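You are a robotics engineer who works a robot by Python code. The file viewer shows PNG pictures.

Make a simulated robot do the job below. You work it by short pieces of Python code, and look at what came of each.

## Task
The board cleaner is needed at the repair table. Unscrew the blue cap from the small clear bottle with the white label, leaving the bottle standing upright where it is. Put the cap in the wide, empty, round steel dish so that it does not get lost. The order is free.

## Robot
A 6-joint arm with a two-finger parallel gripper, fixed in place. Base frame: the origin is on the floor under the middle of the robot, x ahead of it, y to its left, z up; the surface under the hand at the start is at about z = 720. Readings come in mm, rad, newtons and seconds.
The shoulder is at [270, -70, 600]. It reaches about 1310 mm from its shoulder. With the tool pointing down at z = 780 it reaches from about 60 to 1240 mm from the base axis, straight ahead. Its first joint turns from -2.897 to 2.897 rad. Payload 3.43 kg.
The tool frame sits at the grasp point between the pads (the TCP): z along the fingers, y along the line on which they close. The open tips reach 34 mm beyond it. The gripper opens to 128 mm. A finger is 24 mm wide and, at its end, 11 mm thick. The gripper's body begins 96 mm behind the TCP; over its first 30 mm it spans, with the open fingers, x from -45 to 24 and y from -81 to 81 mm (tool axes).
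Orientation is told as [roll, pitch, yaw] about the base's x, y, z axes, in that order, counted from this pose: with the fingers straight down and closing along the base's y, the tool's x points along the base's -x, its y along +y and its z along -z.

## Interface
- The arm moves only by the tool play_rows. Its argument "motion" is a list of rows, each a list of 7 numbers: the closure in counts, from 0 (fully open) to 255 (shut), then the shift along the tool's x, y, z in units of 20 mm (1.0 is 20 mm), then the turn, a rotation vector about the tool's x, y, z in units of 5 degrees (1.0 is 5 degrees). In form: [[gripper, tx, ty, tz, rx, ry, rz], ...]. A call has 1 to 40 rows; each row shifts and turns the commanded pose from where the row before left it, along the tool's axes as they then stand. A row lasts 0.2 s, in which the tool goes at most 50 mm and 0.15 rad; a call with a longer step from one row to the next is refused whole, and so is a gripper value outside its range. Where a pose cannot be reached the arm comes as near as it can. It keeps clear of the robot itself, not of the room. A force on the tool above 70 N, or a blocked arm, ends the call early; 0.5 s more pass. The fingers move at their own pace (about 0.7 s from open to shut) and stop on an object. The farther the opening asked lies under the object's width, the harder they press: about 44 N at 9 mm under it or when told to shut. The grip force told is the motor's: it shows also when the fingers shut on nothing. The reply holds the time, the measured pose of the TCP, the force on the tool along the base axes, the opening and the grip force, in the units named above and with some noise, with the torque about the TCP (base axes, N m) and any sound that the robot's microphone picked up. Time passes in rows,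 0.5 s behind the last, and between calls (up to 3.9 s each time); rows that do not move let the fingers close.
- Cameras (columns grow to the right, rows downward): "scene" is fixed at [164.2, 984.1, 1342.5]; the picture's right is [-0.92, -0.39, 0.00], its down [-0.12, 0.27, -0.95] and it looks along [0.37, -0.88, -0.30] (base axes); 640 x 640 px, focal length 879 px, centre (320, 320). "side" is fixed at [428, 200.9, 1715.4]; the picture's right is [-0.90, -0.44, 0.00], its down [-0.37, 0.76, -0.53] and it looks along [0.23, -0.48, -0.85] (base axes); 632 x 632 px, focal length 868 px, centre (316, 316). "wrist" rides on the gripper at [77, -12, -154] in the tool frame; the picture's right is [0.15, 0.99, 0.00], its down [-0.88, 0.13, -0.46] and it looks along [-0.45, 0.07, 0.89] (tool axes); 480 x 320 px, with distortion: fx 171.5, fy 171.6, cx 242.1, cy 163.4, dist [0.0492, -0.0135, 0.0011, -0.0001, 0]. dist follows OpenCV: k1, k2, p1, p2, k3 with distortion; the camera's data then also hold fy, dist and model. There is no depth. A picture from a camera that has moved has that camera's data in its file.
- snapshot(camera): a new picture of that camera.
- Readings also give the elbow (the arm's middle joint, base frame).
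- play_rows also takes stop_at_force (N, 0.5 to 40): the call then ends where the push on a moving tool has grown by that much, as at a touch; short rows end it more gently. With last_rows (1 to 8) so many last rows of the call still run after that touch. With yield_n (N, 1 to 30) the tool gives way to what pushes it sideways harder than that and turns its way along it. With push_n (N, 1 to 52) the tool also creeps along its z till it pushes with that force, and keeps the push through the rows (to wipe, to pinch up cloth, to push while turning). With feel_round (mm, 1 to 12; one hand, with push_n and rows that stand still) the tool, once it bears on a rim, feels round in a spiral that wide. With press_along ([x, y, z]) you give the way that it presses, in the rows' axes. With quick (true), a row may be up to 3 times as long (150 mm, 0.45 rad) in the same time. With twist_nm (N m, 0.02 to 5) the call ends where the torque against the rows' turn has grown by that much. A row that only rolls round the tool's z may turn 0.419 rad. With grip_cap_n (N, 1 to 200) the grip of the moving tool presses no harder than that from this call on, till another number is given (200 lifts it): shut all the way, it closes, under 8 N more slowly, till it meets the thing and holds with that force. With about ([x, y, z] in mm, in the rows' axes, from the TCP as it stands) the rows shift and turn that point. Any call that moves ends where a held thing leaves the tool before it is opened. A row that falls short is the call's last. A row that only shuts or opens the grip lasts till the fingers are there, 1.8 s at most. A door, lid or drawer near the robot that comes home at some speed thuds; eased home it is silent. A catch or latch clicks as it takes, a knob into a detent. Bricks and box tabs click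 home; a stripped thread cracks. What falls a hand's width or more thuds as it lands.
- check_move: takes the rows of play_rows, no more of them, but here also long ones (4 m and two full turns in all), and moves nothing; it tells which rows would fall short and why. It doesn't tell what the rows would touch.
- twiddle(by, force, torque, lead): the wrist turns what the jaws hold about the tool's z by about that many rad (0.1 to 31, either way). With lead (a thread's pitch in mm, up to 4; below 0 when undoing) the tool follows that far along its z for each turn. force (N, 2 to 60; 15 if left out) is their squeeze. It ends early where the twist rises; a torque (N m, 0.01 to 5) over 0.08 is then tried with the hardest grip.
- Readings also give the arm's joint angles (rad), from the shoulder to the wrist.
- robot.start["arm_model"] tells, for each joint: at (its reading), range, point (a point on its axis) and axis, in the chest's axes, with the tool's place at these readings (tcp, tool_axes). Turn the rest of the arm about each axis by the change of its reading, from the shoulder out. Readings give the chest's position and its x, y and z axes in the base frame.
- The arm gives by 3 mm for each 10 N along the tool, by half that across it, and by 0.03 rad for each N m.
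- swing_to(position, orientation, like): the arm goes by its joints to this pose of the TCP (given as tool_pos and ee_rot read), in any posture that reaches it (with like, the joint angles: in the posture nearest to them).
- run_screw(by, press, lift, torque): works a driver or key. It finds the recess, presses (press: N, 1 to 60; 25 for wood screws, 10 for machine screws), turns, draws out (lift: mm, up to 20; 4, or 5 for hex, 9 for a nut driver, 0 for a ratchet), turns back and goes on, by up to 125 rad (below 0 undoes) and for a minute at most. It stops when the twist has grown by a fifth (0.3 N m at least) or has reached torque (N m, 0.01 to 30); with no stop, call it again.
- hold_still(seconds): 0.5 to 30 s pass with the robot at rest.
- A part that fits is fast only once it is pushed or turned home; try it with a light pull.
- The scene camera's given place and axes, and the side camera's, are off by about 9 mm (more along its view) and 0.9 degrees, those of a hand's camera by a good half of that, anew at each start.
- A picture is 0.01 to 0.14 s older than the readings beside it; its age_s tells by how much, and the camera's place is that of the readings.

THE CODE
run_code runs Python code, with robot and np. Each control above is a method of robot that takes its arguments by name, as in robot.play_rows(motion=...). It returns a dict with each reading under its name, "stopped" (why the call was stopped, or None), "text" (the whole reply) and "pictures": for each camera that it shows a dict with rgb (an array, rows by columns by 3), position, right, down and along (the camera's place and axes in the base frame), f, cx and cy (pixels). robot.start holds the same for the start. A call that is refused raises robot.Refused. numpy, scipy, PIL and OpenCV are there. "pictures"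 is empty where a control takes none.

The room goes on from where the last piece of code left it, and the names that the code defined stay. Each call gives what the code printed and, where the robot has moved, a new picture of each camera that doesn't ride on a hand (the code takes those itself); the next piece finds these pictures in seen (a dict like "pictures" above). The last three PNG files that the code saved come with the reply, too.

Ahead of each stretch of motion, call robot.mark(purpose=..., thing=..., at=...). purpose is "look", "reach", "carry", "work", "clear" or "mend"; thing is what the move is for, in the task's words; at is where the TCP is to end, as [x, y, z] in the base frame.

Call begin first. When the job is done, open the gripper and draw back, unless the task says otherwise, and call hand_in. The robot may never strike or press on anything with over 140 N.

Request:
begin()

```text
The code runs in /workdir/runs/start0.
t: 0.0
tool_pos: [623.9, 282.0, 1075.2]
ee_rot: [0.002, 0.0, 0.0]
contact_force: [-0.1, 0.5, 0.5]
wrist_torque: [0.01, -0.03, -0.04]
opening: 128.1
grip_force: 0.0
joint angles: [-0.785, -0.023, 0.0, 1.365, 0.0, 1.798, 0.785]
elbow: [296.0, -48.0, 1172.7]
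chest position: [271.1, -0.7, 597.0]
chest axes: [[1.0, 0.0, -0.0014], [0.0, 1.0, 0.0], [0.0014, 0.0, 1.0]]
at 0 s; pictures: scene, side
```

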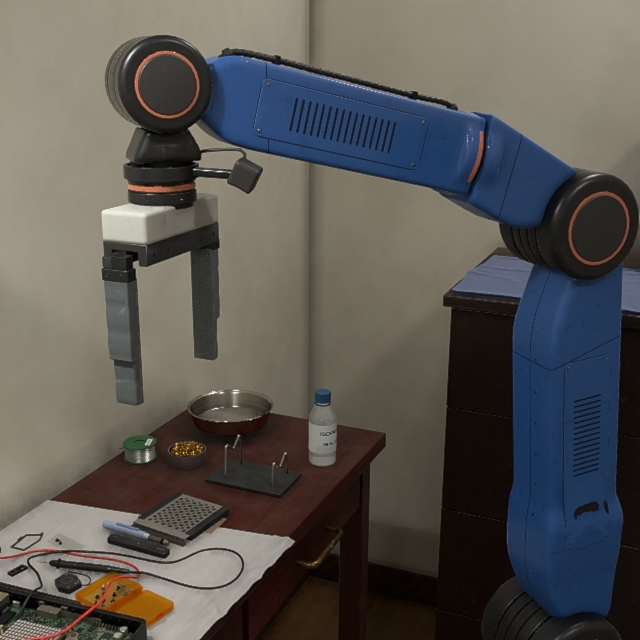

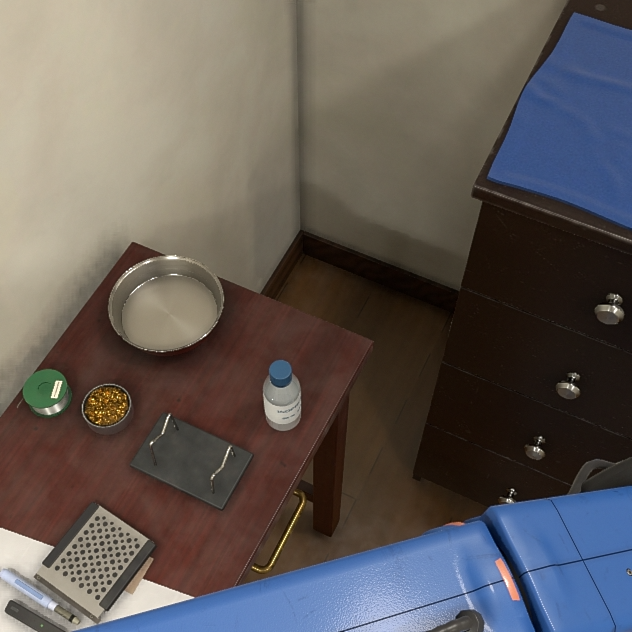

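```python
from PIL import Image
import json
s=robot.start
print({k:v for k,v in s.items() if k!='pictures'})
for k,p in s['pictures'].items():
    print(k,{a:b for a,b in p.items() if a!='rgb'})
def crop(p,box,scale,name):
    im=Image.fromarray(p['rgb']).crop(box); im=im.resize((im.width*scale,im.height*scale),Image.LANCZOS); im.save(name)
crop(s['pictures']['scene'],(170,360,400,520),5,'a.png')
crop(s['pictures']['side'],(100,320,340,530),5,'b.png')
w=robot.snapshot(camera='wrist')
print(w.keys())
p=w['pictures']['wrist']; print({a:b for a,b in p.items() if a!='rgb'})
crop(p,(0,0,480,320),2,'c.png')
```

```text
{'stopped': None, 'text': 't: 0.0\ntool_pos: [623.9, 282.0, 1075.2]\nee_rot: [0.002, 0.0, 0.0]\ncontact_force: [-0.1, 0.5, 0.5]\nwrist_torque: [0.01, -0.03, -0.04]\nopening: 128.1\ngrip_force: 0.0\njoint angles: [-0.785, -0.023, 0.0, 1.365, 0.0, 1.798, 0.785]\nelbow: [296.0, -48.0, 1172.7]\nchest position: [271.1, -0.7, 597.0]\nchest axes: [[1.0, 0.0, -0.0014], [0.0, 1.0, 0.0], [0.0014, 0.0, 1.0]]', 't': 0.0, 'tool_pos': [623.9, 282.0, 1075.2], 'ee_rot': [0.002, 0.0, 0.0], 'contact_force': [-0.1, 0.5, 0.5], 'wrist_torque': [0.01, -0.03, -0.04], 'opening': 128.1, 'grip_force': 0.0, 'joint angles': [-0.785, -0.023, 0.0, 1.365, 0.0, 1.798, 0.785], 'elbow': [296.0, -48.0, 1172.7], 'chest position': [271.1, -0.7, 597.0], 'chest axes': [[1.0, 0.0, -0.0014], [0.0, 1.0, 0.0], [0.0014, 0.0, 1.0]], 'arm_model': {'at': [-0.78592, -0.02217, 0.0, 1.36537, -0.00052, 1.79786, 0.78575], 'range': [[-2.86234, 2.86234], [-1.46608, 2.05949], [0.0, 0.0], [0.03491, 2.56563], [-2.86234, 2.86234], [-2.00713, 2.00713], [-3.00197, 3.00197]], 'point': [[-0.6, -70.0, -163.4], [-0.8, -70.0, 1.6], [-3.8, -72.7, 173.3], [21.1, -47.2, 574.9], [121.3, 53.1, 653.9], [349.5, 281.7, 729.1], [349.6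, 281.7, 659.1]], 'axis': [[0.0014, 0.0, -1.0], [-0.7075, 0.7067, -0.001], [0.0, 0.0, 0.0], [-0.7075, 0.7067, -0.001], [0.6882, 0.6893, 0.2266], [-0.7074, 0.7068, -0.0014], [0.002, 0.0, -1.0]], 'slides': [False, False, False, False, False, False, False], 'tcp': [350.0, 281.7, 478.1], 'tool_axes': [[-1.0, -0.0001, -0.002], [-0.0001, 1.0, 0.0], [0.002, 0.0, -1.0]]}}
scene {'position': array([ 164.2,  984.1, 1342.5]), 'right': array([-0.9196, -0.3927,  0.    ]), 'down': array([-0.1174,  0.2749, -0.9543]), 'along': array([ 0.3748, -0.8776, -0.2989]), 'f': 879.2, 'cx': 320.0, 'cy': 320.0, 'age_s': 0.098}
wrist {'position': array([ 545. ,  269.9, 1227.5]), 'right': array([-1.464e-01,  9.892e-01, -7.000e-04]), 'down': array([0.8812, 0.1308, 0.4544]), 'along': array([ 0.4496,  0.0659, -0.8908]), 'f': 171.5, 'cx': 242.1, 'cy': 163.4, 'fy': 171.6, 'dist': array([ 0.0492, -0.0135,  0.0011, -0.0001,  0.    ]), 'model': 'radial', 'age_s': 0.097}
side {'position': array([ 428. ,  200.9, 1715.4]), 'right': array([-0.8979, -0.4403,  0.    ]), 'down': array([-0.3723,  0.7593, -0.5336]), 'along': array([ 0.2349, -0.4791, -0.8457]), 'f': 868.2, 'cx': 316.0, 'cy': 316.0, 'age_s': 0.103}
dict_keys(['stopped', 'text', 'taken', 'pictures'])
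{'position': array([ 545. ,  269.9, 1227.5]), 'right': array([-1.464e-01,  9.892e-01, -7.000e-04]), 'down': array([0.8812, 0.1308, 0.4544]), 'along': array([ 0.4496,  0.0659, -0.8908]), 'f': 171.5, 'cx': 242.1, 'cy': 163.4, 'fy': 171.6, 'dist': array([ 0.0492, -0.0135,  0.0011, -0.0001,  0.    ]), 'model': 'radial', 'age_s': 0.097}
at 0 s; pictures: a.png, b.png, c.png
```

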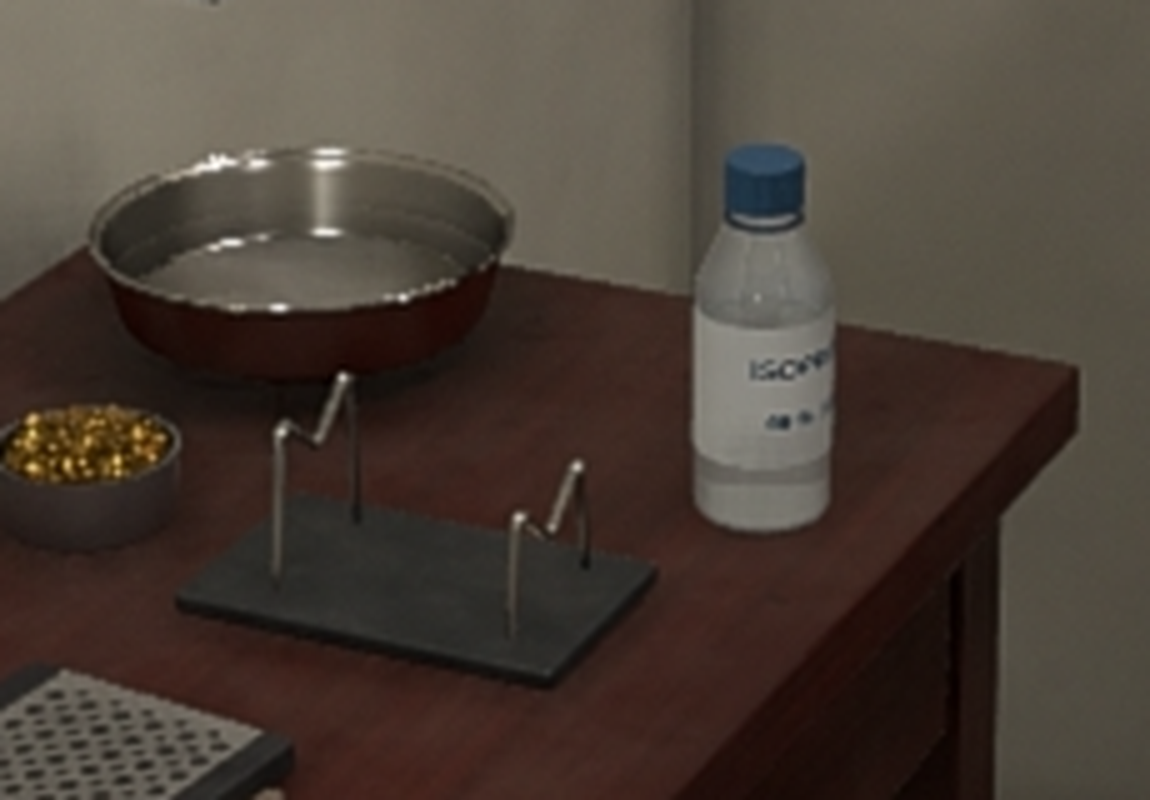

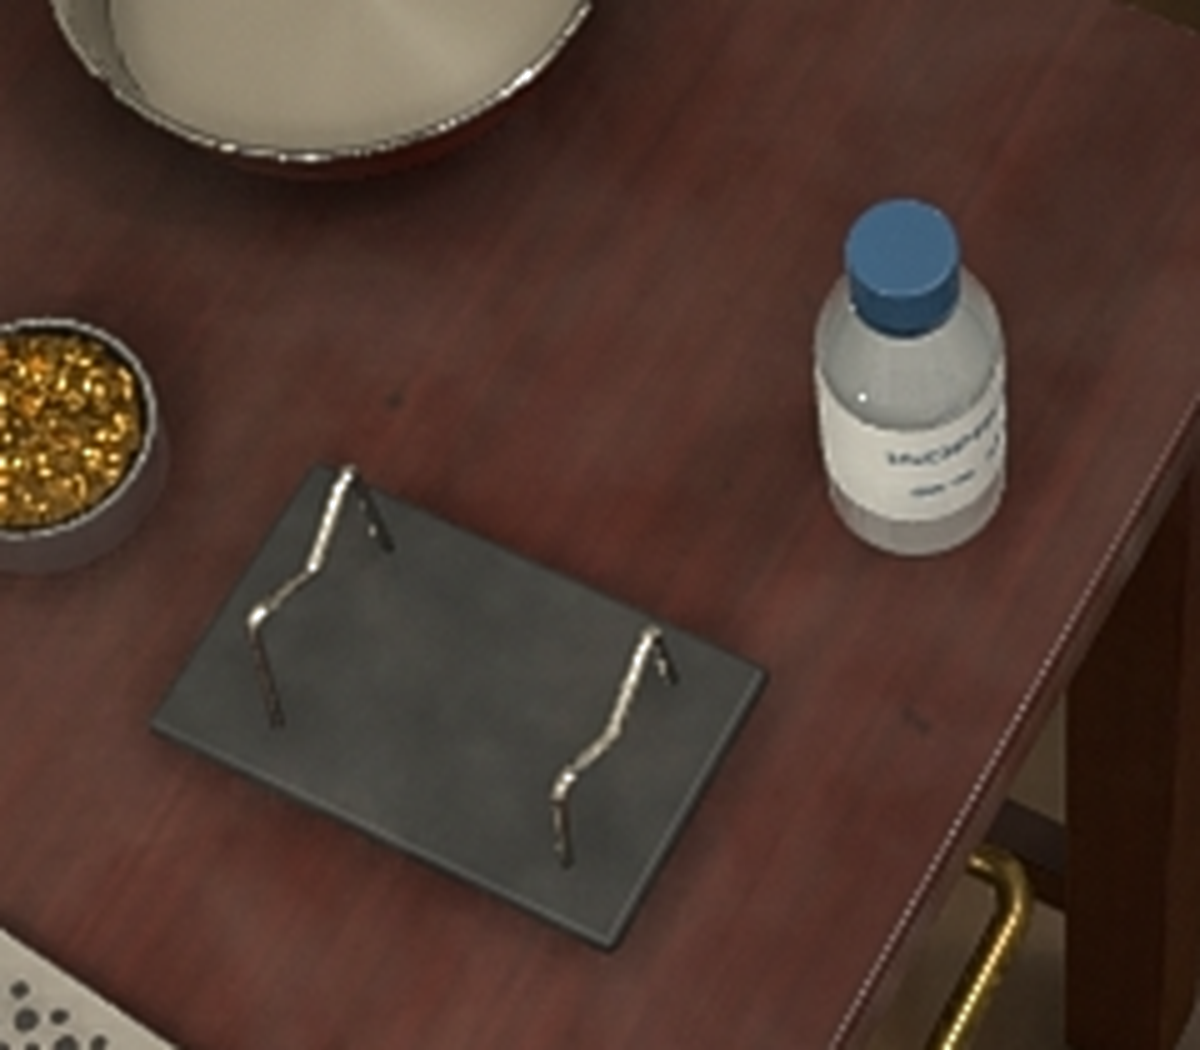

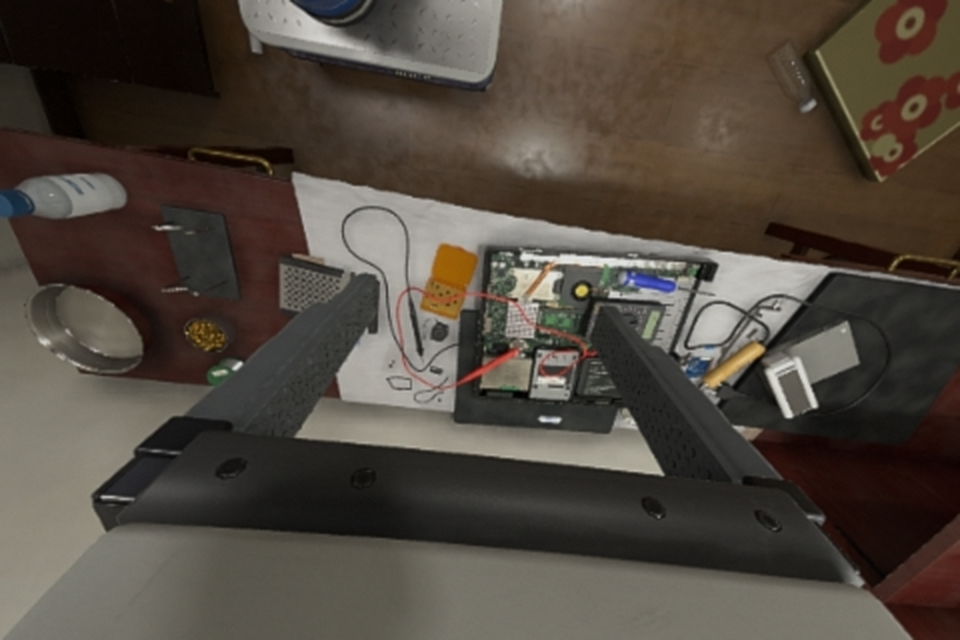

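```python
import cv2
from scipy.spatial.transform import Rotation as Rot
def ray(p,u,v):
    if 'dist' in p:
        K=np.array([[p['f'],0,p['cx']],[0,p['fy'],p['cy']],[0,0,1]])
        x,y=cv2.undistortPointsIter(np.array([[[u,v]]],float),K,np.array(p['dist']),None,None,(3,100,1e-9))[0,0]
    else:
        x=(u-p['cx'])/p['f']; y=(v-p['cy'])/p['f']
    d=p['along']+x*p['right']+y*p['down']
    return np.array(p['position'],float),d/np.linalg.norm(d)
def tri(*rays):
    A=np.zeros((3,3));b=np.zeros(3)
    for o,d in rays:
        M=np.eye(3)-np.outer(d,d);A+=M;b+=M@o
    x=np.linalg.solve(A,b)
    return x.round(1),[round(float(np.linalg.norm(np.cross(x-o,d))),1) for o,d in rays]
def onz(r,z):
    o,d=r; return (o+d*(z-o[2])/d[2]).round(1)
def proj(p,X):
    d=np.array(X,float)-p['position']; x=d@p['right']/(d@p['along']); y=d@p['down']/(d@p['along'])
    if 'dist' in p:
        k1,k2,p1,p2,k3=p['dist']; r2=x*x+y*y; g=1+k1*r2+k2*r2**2+k3*r2**3
        x,y=x*g+2*p1*x*y+p2*(r2+2*x*x), y*g+p1*(r2+2*y*y)+2*p2*x*y
        return np.array([p['cx']+p['f']*x,p['cy']+p['fy']*y])
    return np.array([p['cx']+p['f']*x,p['cy']+p['f']*y])
P0=s['pictures']; S=P0['scene'];D=P0['side'];W=P0['wrist']
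sa=lambda u,v: ray(S,170+u/5,360+v/5)
sb=lambda u,v: ray(D,100+u/5,320+v/5)
wc=lambda u,v: ray(W,u/2,v/2)
print('cap top',tri(sa(765,160),sb(902,247)))
print('table corner',tri(sa(1078,368),ray(D,373,343)))
print('plate c1',tri(sa(657,567),sb(767,672)),tri(sa(657,567),sb(767,672),wc(162,206)))
print('plate c2',tri(sa(552,677),sb(611,944)),tri(sa(552,677),sb(611,944),wc(225,213)))
print('plate c3',tri(sa(177,598),sb(151,722)),tri(sa(177,598),sb(151,722),wc(240,299)))
print('dish rim c',tri(sa(303,229),ray(D,166.5,303.5)))
print('bottle base', tri(sa(762,500),sb(915,478)))
crop(D,(90,230,250,370),6,'a.png')
crop(W,(0,60,160,200),6,'b.png')
```

```text
cap top (array([ 681. , -228. ,  808.6]), [4.0, 4.0])
table corner (array([ 622.8, -381.2,  680.6]), [2.5, 2.5])
plate c1 (array([ 687.9, -158. ,  695. ]), [3.7, 3.7]) (array([ 687.1, -161.5,  699. ]), [5.5, 6.8, 9.5])
plate c2 (array([687.3, -78.4, 696.4]), [4.3, 4.3]) (array([685.7, -81.4, 698.7]), [4.0, 7.2, 7.4])
plate c3 (array([817.9, -78.3, 696.5]), [5.4, 5.4]) (array([818.1, -82.5, 698.4]), [5.8, 7.9, 8.1])
dish rim c (array([ 888. , -289.2,  727.1]), [5.7, 5.7])
bottle base (array([ 680.4, -224.9,  689.2]), [3.9, 3.9])
at 0 s; pictures: a.png, b.png
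```

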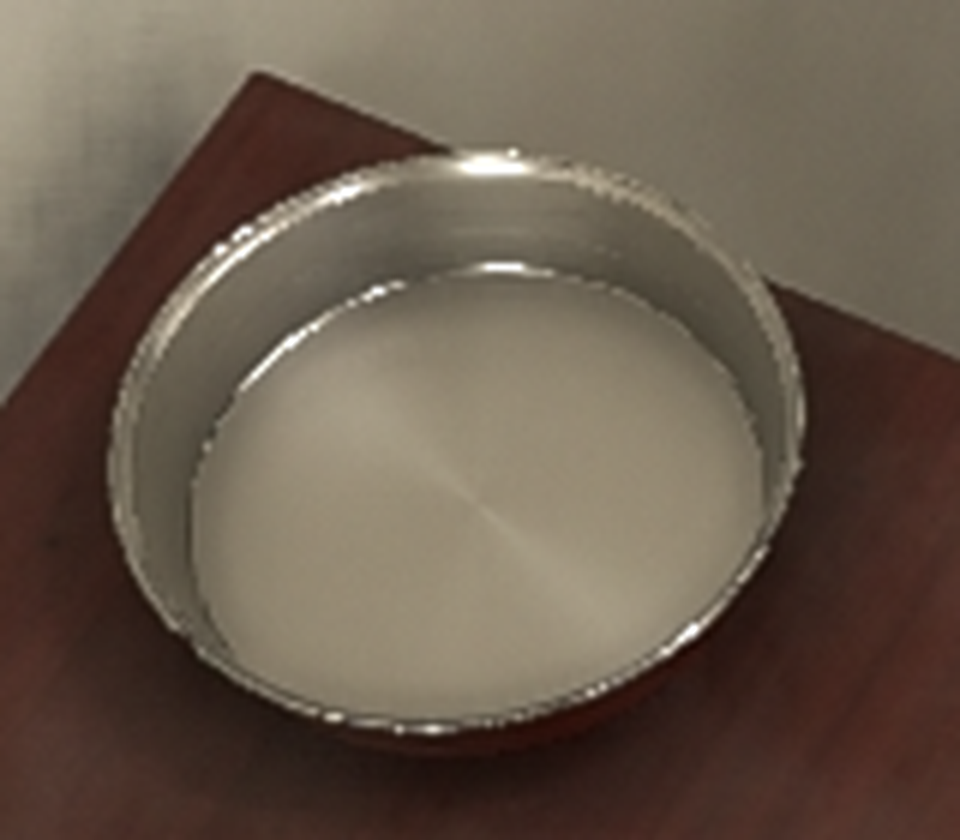

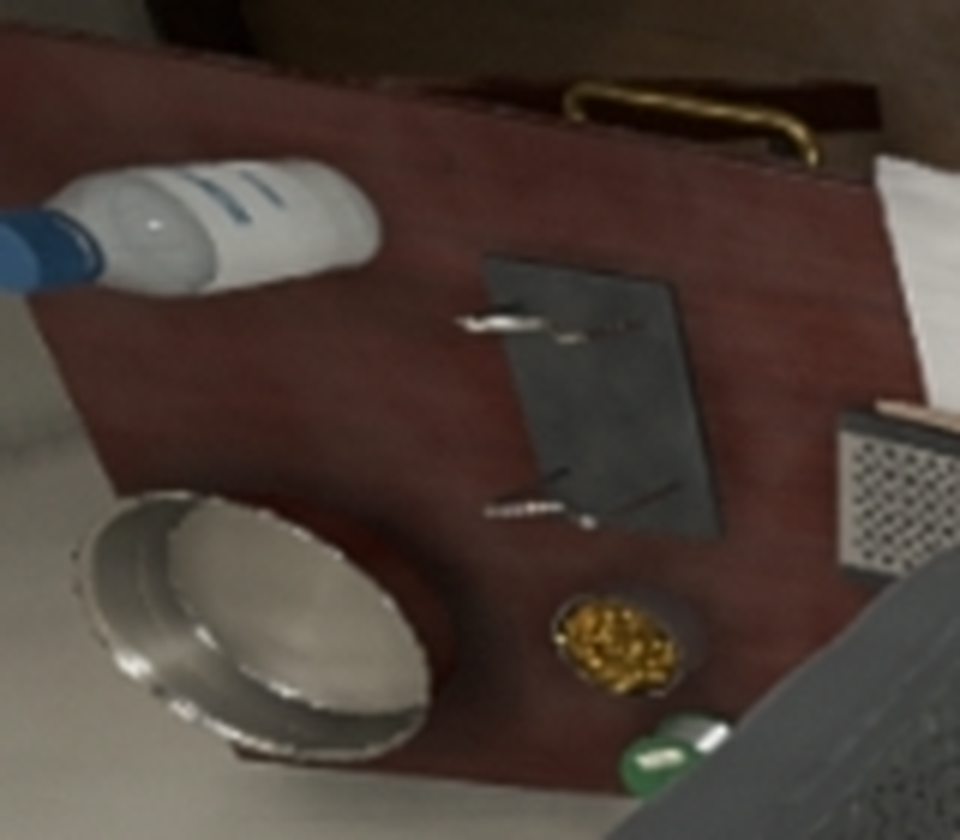

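```python
print('dresser corner',tri(ray(S,444,296),ray(D,474,186)))
R0=np.diag([-1.,1,-1])
def Rof(e): return Rot.from_euler('xyz',e).as_matrix()@R0
def rows_from(poses,p0,Rs,grips):
    rows=[];p=np.array(p0,float);R=Rs
    for (q,Q),g in zip(poses,grips):
        t=R.T@(q-p)/20; r=np.degrees(Rot.from_matrix(R.T@Q).as_rotvec())/5
        rows.append([float(g),*map(float,t),*map(float,r)]);p=q;R=Q
    return rows
def line(p0,e0,p1,e1,n,g0,g1=None):
    g1=g0 if g1 is None else g1
    p0,p1,e0,e1=[np.array(a,float) for a in (p0,p1,e0,e1)]
    ss=(1-np.cos(np.pi*np.arange(1,n+1)/n))/2
    poses=[(p0+(p1-p0)*u,Rof(e0+(e1-e0)*u)) for u in ss]
    return rows_from(poses,p0,Rof(e0),[round(g0+(g1-g0)*u) for u in ss])
rows=line(s['tool_pos'],s['ee_rot'],[681,-228,950],[0,0,-1.3],20,0,100)
print(robot.check_move(motion=rows)['text'])
rows2=line([681,-228,950],[0,0,-1.3],[681,-228,830],[0,0,-3.0],18,100,130)
print(robot.check_move(motion=rows+rows2)['text'])
for y in (-64,64,-75,75): print(y,proj(S,np.array(s['tool_pos'])+[0,y,-34]))
crop(S,(90,240,240,420),5,'a.png')
```

```text
dresser corner (array([ 560.1, -508.1,  909.3]), [1.9, 1.9])
every row is in reach
every row is in reach
-64 [205.34298613 341.59794313]
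64 [135.94040688 382.16791416]
-75 [210.53682341 338.56183366]
75 [129.08087952 386.17771941]
at 0 s; pictures: scene, side, a.png
```

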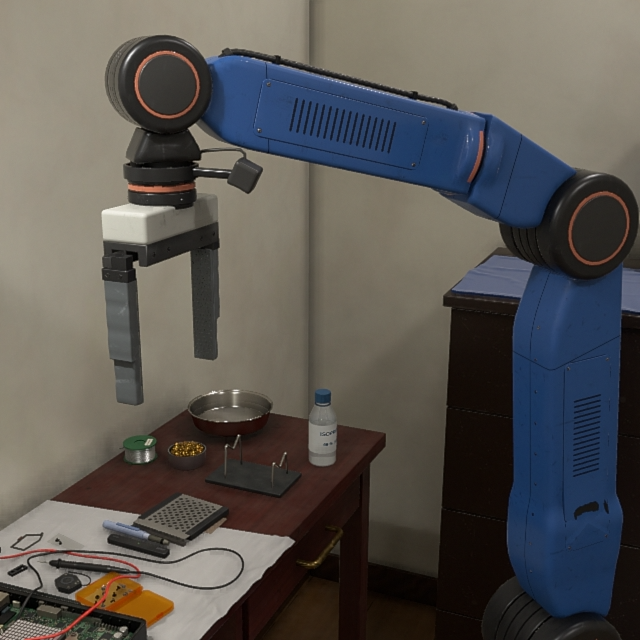

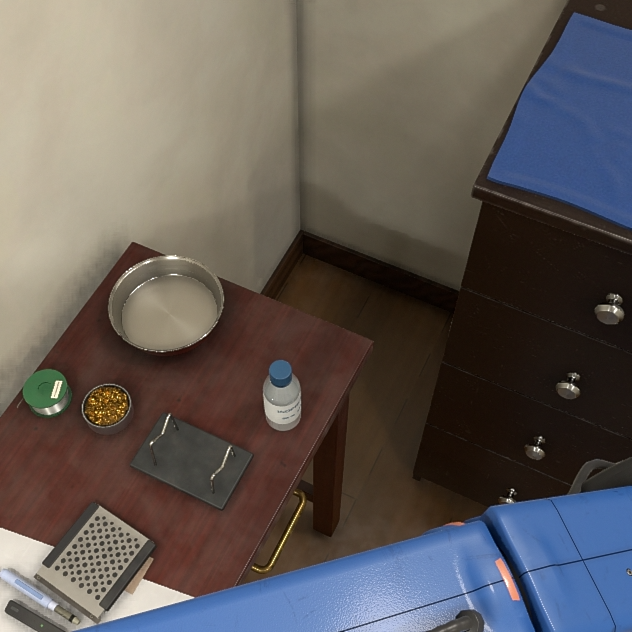

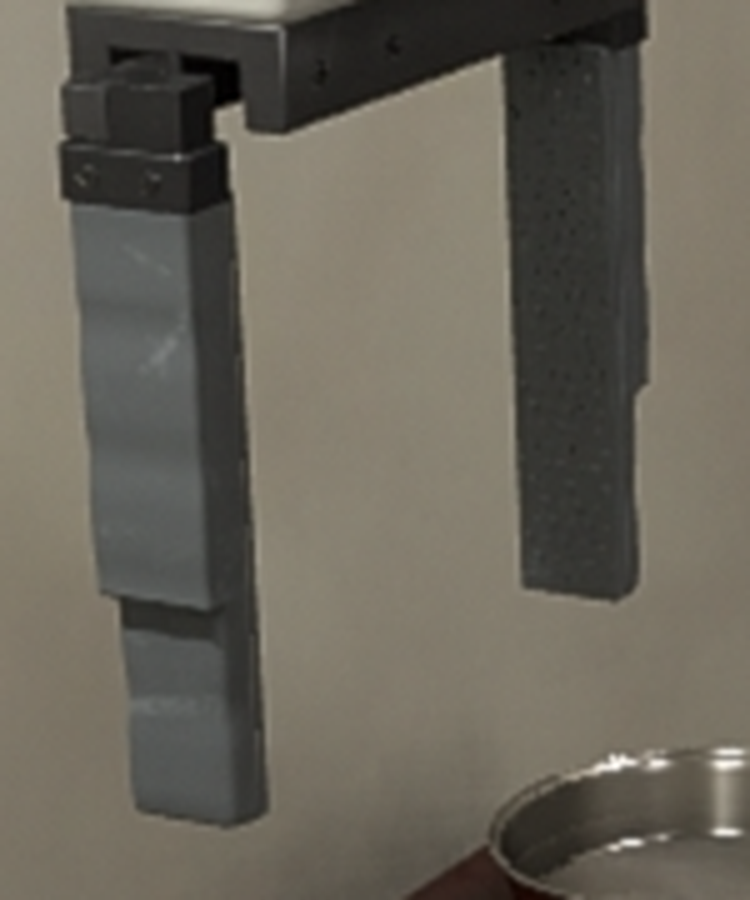

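```python
robot.mark(purpose='reach',thing='blue cap of the small clear bottle',at=[673,-214,858])
rows=line(s['tool_pos'],s['ee_rot'],[673,-214,955],[0,0,-1.6],20,0,80)
r=robot.play_rows(motion=rows); print(r['text'])
def snaps():
    return {c:robot.snapshot(camera=c)['pictures'][c] for c in ('scene','side','wrist')}
P1=snaps(); r1=r
crop(P1['wrist'],(0,0,480,320),3,'c.png')
```

```text
t: 5.2
tool_pos: [672.2, -214.8, 956.2]
ee_rot: [0.003, -0.003, -1.597]
contact_force: [-0.7, -0.7, 0.1]
wrist_torque: [0.01, 0.0, 0.02]
opening: 89.3
grip_force: 0.1
joint angles: [0.342, -0.19, 0.0, 1.773, -0.003, 1.555, 1.253]
elbow: [208.2, -45.7, 1171.0]
joints allow a turn about the tool's z of: [1.745, -4.189]
chest position: [271.1, -1.2, 597.0]
chest axes: [[1.0, 0.0, -0.0013], [0.0, 1.0, 0.0009], [0.0013, -0.0009, 1.0]]
at 5 s; pictures: scene, side, c.png
```

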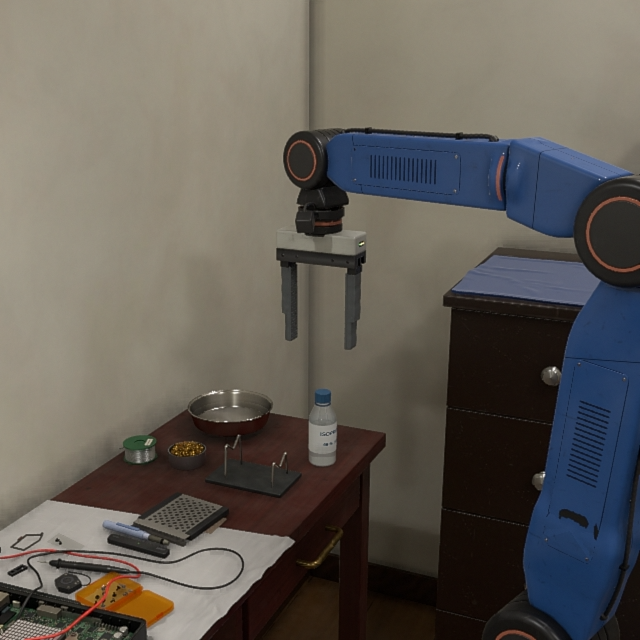

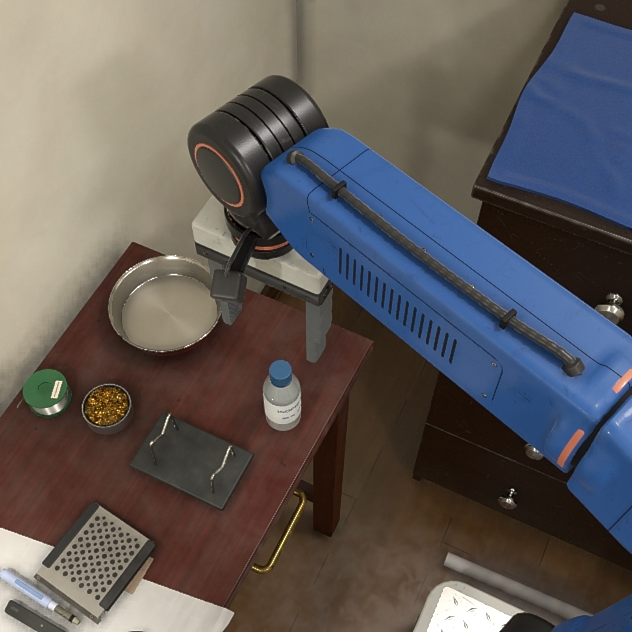

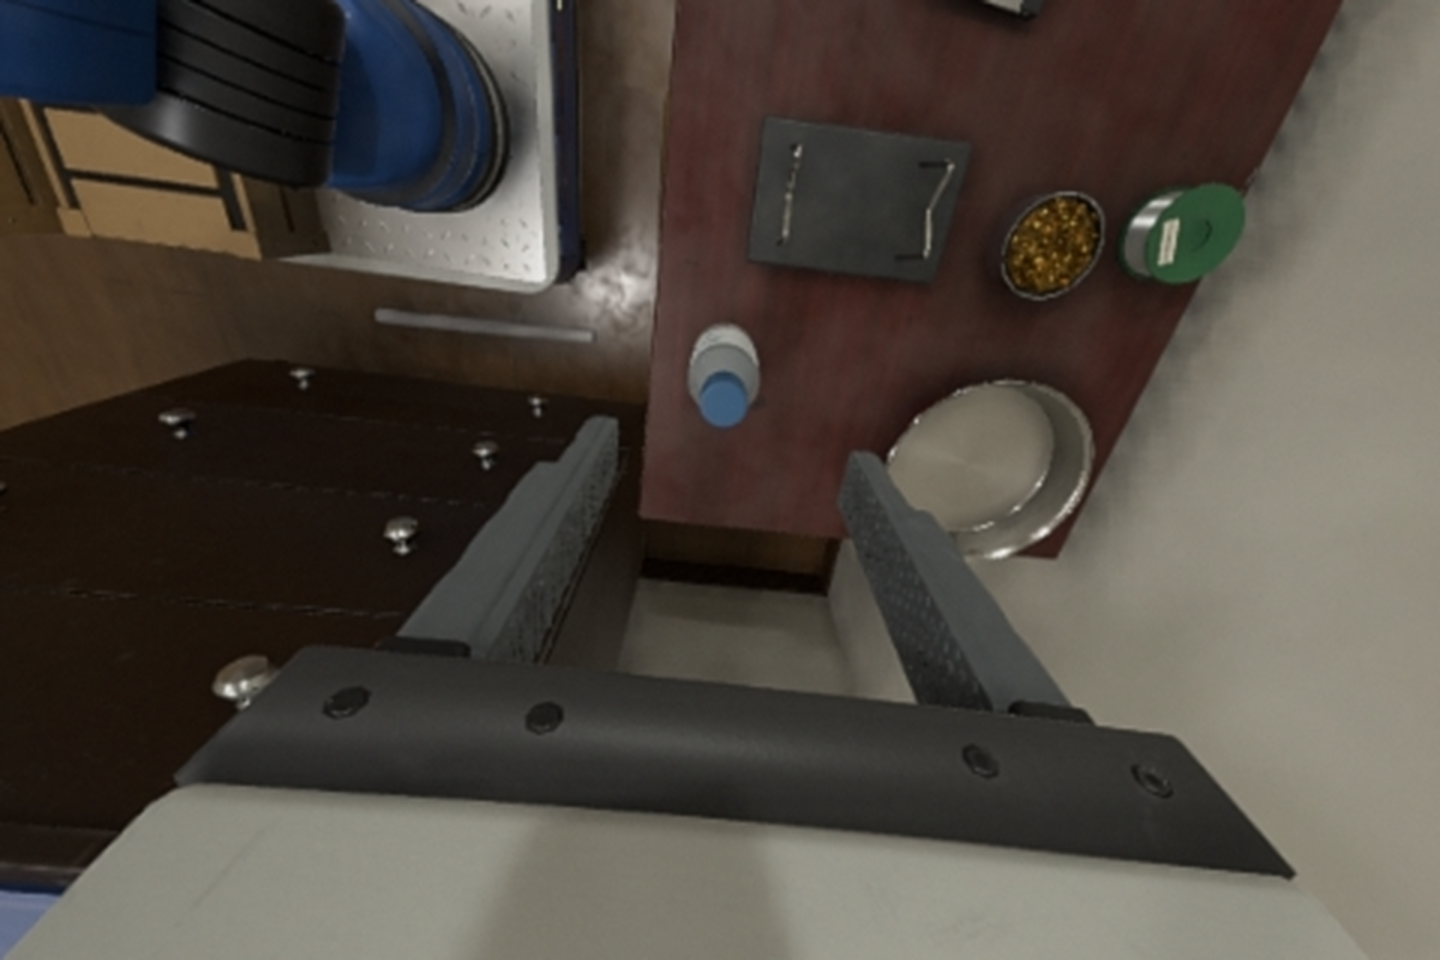

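```python
def avg(c,n=6):
    ps=[robot.snapshot(camera=c)['pictures'][c] for _ in range(n)]
    p=dict(ps[0]); p['rgb']=np.mean([q['rgb'] for q in ps],0).round().astype(np.uint8)
    for k in ('position','right','down','along'): p[k]=np.mean([q[k] for q in ps],0)
    return p
P1={c:avg(c) for c in ('scene','side','wrist')}
print({a:b for a,b in P1['wrist'].items() if a!='rgb'})
crop(P1['scene'],(270,310,370,420),10,'a.png')
crop(P1['side'],(210,290,340,400),9,'b.png')
crop(P1['wrist'],(185,100,305,180),10,'c.png')
```

```text
{'position': array([ 661.7, -136.2, 1109.4]), 'right': array([0.9926, 0.122 , 0.0013]), 'down': array([ 0.1076, -0.8813,  0.4602]), 'along': array([ 0.0572, -0.4566, -0.8878]), 'f': 171.5, 'cx': 242.1, 'cy': 163.4, 'fy': 171.6, 'dist': array([ 0.0492, -0.0135,  0.0011, -0.0001,  0.    ]), 'model': 'radial', 'age_s': 0.095}
at 5 s; pictures: a.png, b.png, c.png
```

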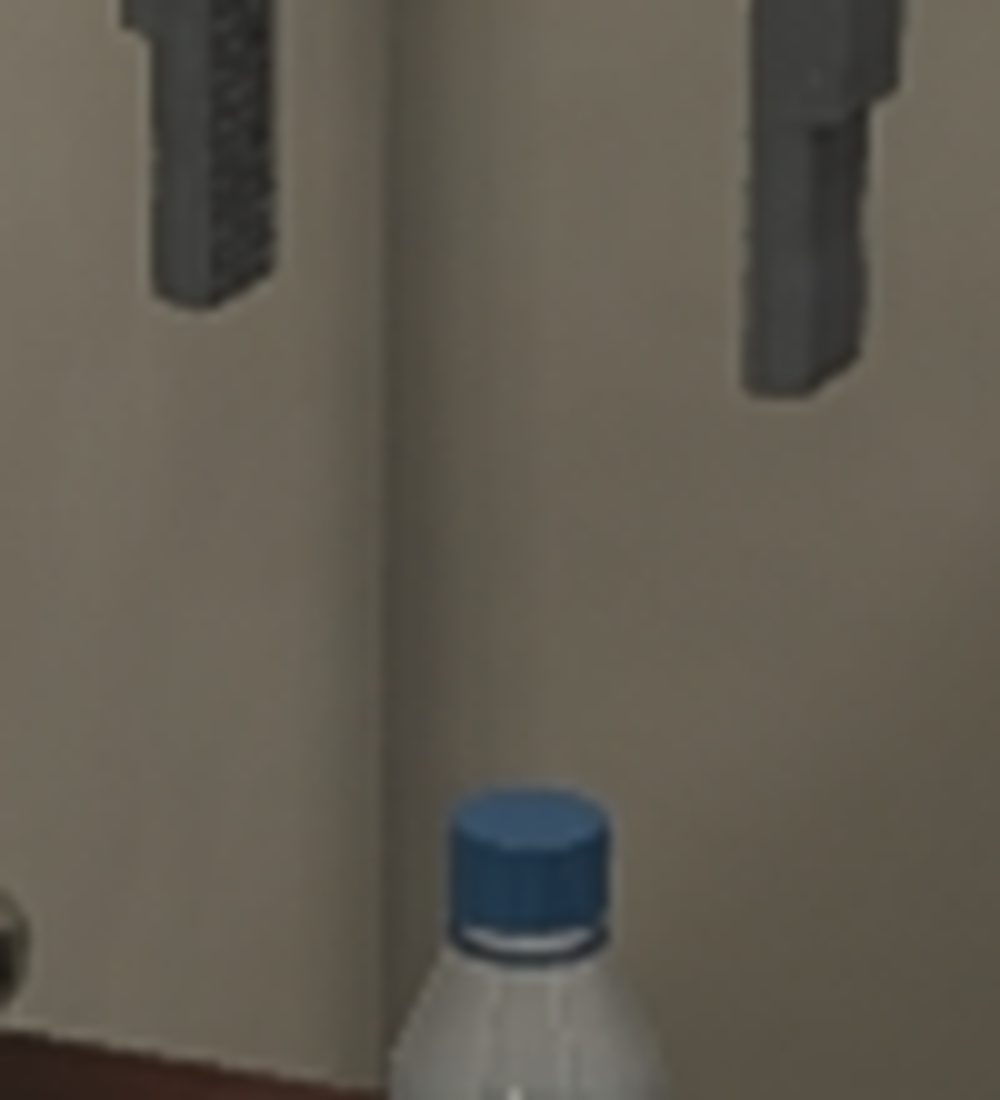

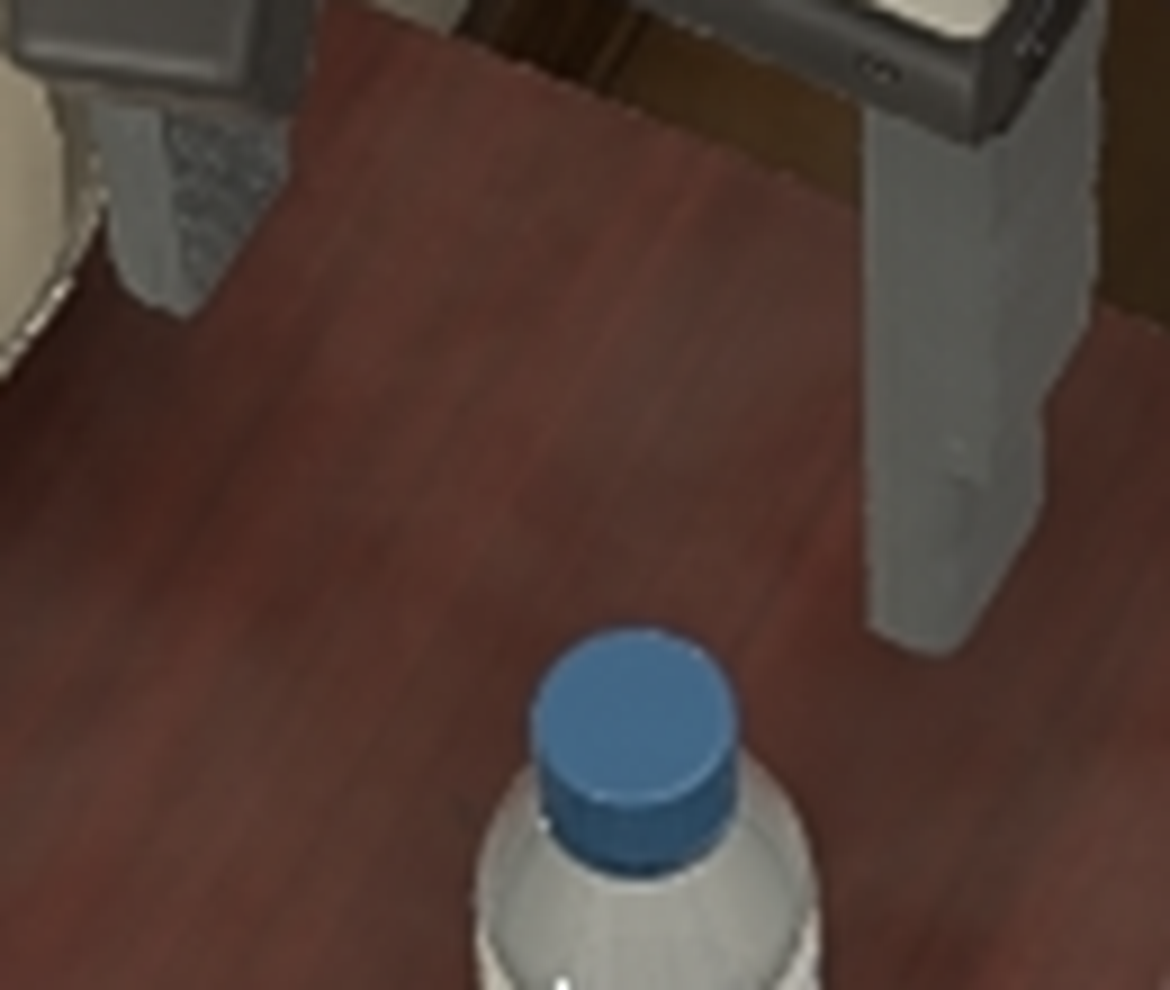

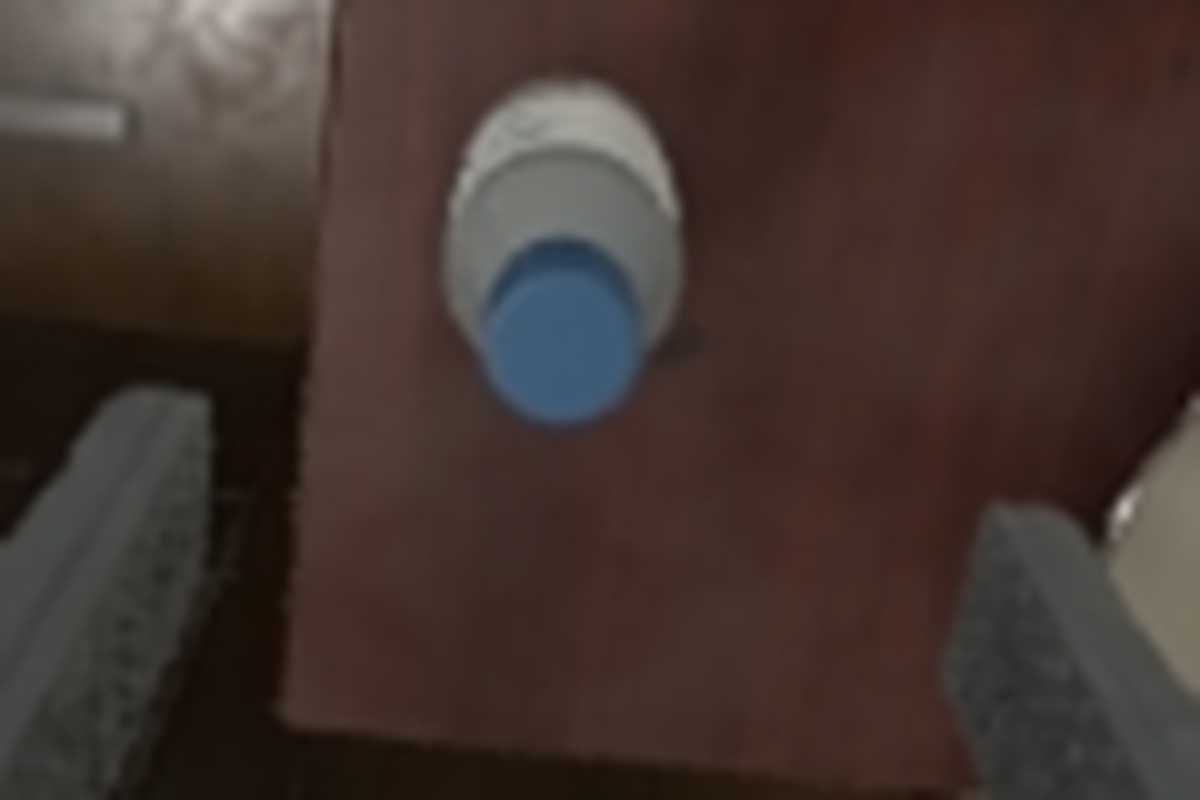

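```python
from scipy.optimize import least_squares
poses={0:(np.array(s['tool_pos']),Rof(s['ee_rot'])),1:(np.array(r1['tool_pos']),Rof(r1['ee_rot']))}
cams={'S':S,'D':D,'W0':W,'W1':P1['wrist']}
def T(i,x,y,z=34): return poses[i][0]+poses[i][1]@np.array([x,y,z])
h=89.3/2
A=lambda u,v:(270+u/10,310+v/10); B=lambda u,v:(210+u/9,290+v/9); C=lambda u,v:(185+u/10,100+v/10); A0=lambda u,v:(90+u/5,240+v/5)
known=[('S',T(1,12,h),A(212,310)),('S',T(1,-12,h),A(277,272)),('S',T(1,12,-h),A(742,394)),('S',T(1,-12,-h-11),A(864,360)),
('D',T(1,12,h),B(192,322)),('D',T(1,-12,h),B(293,175)),('D',T(1,12,-h),B(868,632)),
('W1',T(1,12,-h),C(212,392)),('W1',T(1,-12,-h),C(212,550)),('W1',T(1,12,h),C(990,500)),('W1',T(1,-12,h),C(940,665)),
('S',T(0,-12,-64),A0(522,590)),('S',T(0,12,-64),A0(615,602)),('S',T(0,-12,75),A0(135,815)),('S',T(0,12,75),A0(235,828))]
a5=lambda u,v:(170+u/5,360+v/5); b5=lambda u,v:(100+u/5,320+v/5); w6=lambda u,v:(u/6,60+v/6); w3=lambda u,v:(u/3,v/3)
free={'cap':[('S',A(530,819)),('D',B(634,714)),('W1',C(562,352))],
'c1':[('S',a5(657,567)),('D',b5(767,672)),('W0',w6(483,256)),('W1',w3(749,260))],
'c2':[('S',a5(552,677)),('D',b5(611,944)),('W0',w6(668,281)),('W1',w3(766,117))],
'c3':[('S',a5(177,598)),('D',b5(151,722)),('W0',w6(718,537)),('W1',w3(971,142))],
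'corner':[('S',a5(1078,368)),('D',(373.5,343)),('W1',C(280,722))],
'corner2':[('D',(90+255/6,230+70/6)),('W1',w3(1058,558)),('W0',w6(238,757))],
'dishfloor':[('D',(90+478/6,230+505/6)),('W1',w3(968,462))]}
def adj(p,d):
    q=dict(p); M=np.array([p['right'],p['down'],p['along']]).T
    q['position']=p['position']+M@d[:3]; M2=M@Rot.from_rotvec(d[3:]).as_matrix()
    q['right'],q['down'],q['along']=M2.T; return q
def BA():
    names=list(free)
    x0=np.concatenate([np.zeros(18)]+[tri(*[ray(cams[c],*uv) for c,uv in free[n]])[0] for n in names])
    def cs(x): return {k:adj(p,x[{'S':0,'D':6,'W':12}[k[0]]:][:6]) for k,p in cams.items()}
    def f(x):
        c=cs(x);res=[]
        for k,X,uv in known: res+=list((proj(c[k],X)-uv)/0.7)
        for i,n in enumerate(names):
            for k,uv in free[n]: res+=list((proj(c[k],x[18+3*i:21+3*i])-uv)/(0.3 if n=='cap' else 0.6))
        res+=list(x[:18]/np.array([6,6,10,.012,.012,.012]*2+[4,4,6,.007,.007,.007]))
        return np.array(res)
    o=least_squares(f,x0,x_scale='jac'); cov=np.linalg.inv(o.jac.T@o.jac); sd=np.sqrt(np.diag(cov))
    print(o.x[:18].round(3)); print(o.fun.round(1))
    for i,n in enumerate(names): print(n,o.x[18+3*i:21+3*i].round(1),sd[18+3*i:21+3*i].round(1))
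    return o.x,cs(o.x)
xb,cc=BA()
```

```text
[-1.818e+00 -8.578e+00  3.390e-01  1.100e-02  4.000e-03 -7.000e-03
  4.025e+00 -2.163e+00  6.036e+00  1.000e-03  5.000e-03 -6.000e-03
 -1.434e+00 -4.048e+00 -2.700e-02 -3.000e-03 -2.000e-03 -0.000e+00]
[-0.1  0.5  0.2 -0.2 -0.8  0.1 -0.1 -0.1  0.5  0.4  0.7 -0.2 -1.3  0.3
  0.8 -1.6 -0.7  3.  -0.4 -1.5 -0.5  0.6 -0.9 -0.6  0.7  0.3 -1.3 -1.1
  1.3  1.  -0.2 -0.   0.8 -0.4  0.7 -0.8  0.3  0.3 -0.7 -0.5 -0.1 -0.3
 -0.7 -0.3  0.2  0.1 -0.4  0.1 -0.3  0.3 -0.4  0.1  0.4 -0.4 -0.2  0.6
  0.4 -0.1  0.5  0.7  0.3  0.  -0.1 -0.4 -0.1 -0.7  0.   0.4 -0.2  0.7
  0.1  0.5  0.   0.1  0.1  0.2 -0.3 -1.4  0.   0.9  0.3 -0.6  0.7 -0.4
  0.6  0.1  0.4 -0.5 -0.4 -1.  -0.  -0.4 -0.3 -0.1]
cap [ 669.3 -220.1  839.6] [0.5 0.7 1. ]
c1 [ 676.9 -154.8  725.2] [0.8 1.1 1.7]
c2 [676.5 -77.6 724.9] [0.8 1.  1.6]
c3 [803.1 -76.2 725.8] [1.1 1.2 1.8]
corner [ 611.4 -368.7  717.5] [1.  2.  2.1]
corner2 [ 987.  -366.2  720.2] [3.6 3.3 4.3]
dishfloor [ 868.9 -277.9  735.3] [ 5.8  5.5 11.6]
at 5 s; pictures: none, as the robot has not moved
```

```python
robot.mark(purpose='reach',thing='blue cap of the small clear bottle',at=[669.3,-220.1,861])
rows=line([673,-214,955],[0,0,-1.6],[669.3,-220.1,868],[0,0,-3.12],17,80,165)
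r=robot.play_rows(motion=rows); print(r['text']); r2=r
P2={c:avg(c) for c in ('scene','side','wrist')}
crop(P2['scene'],(285,365,365,475),9,'a.png')
crop(P2['side'],(225,320,335,440),8,'b.png')
crop(P2['wrist'],(195,110,295,190),12,'c.png')
```

```text
t: 9.2
tool_pos: [668.4, -220.3, 869.7]
ee_rot: [-0.001, -0.002, -3.117]
contact_force: [-0.4, 0.0, 0.0]
wrist_torque: [-0.01, 0.0, -0.02]
opening: 44.8
grip_force: 0.1
joint angles: [0.363, -0.188, 0.0, 1.95, 0.002, 1.379, 2.754]
elbow: [213.0, -50.0, 1170.0]
joints allow a turn about the tool's z of: [0.175, -5.76]
chest position: [271.1, -1.2, 597.0]
chest axes: [[1.0, 0.0, -0.0013], [0.0, 1.0, 0.0009], [0.0013, -0.0009, 1.0]]
at 9 s; pictures: scene, side, a.png, b.png, c.png
```

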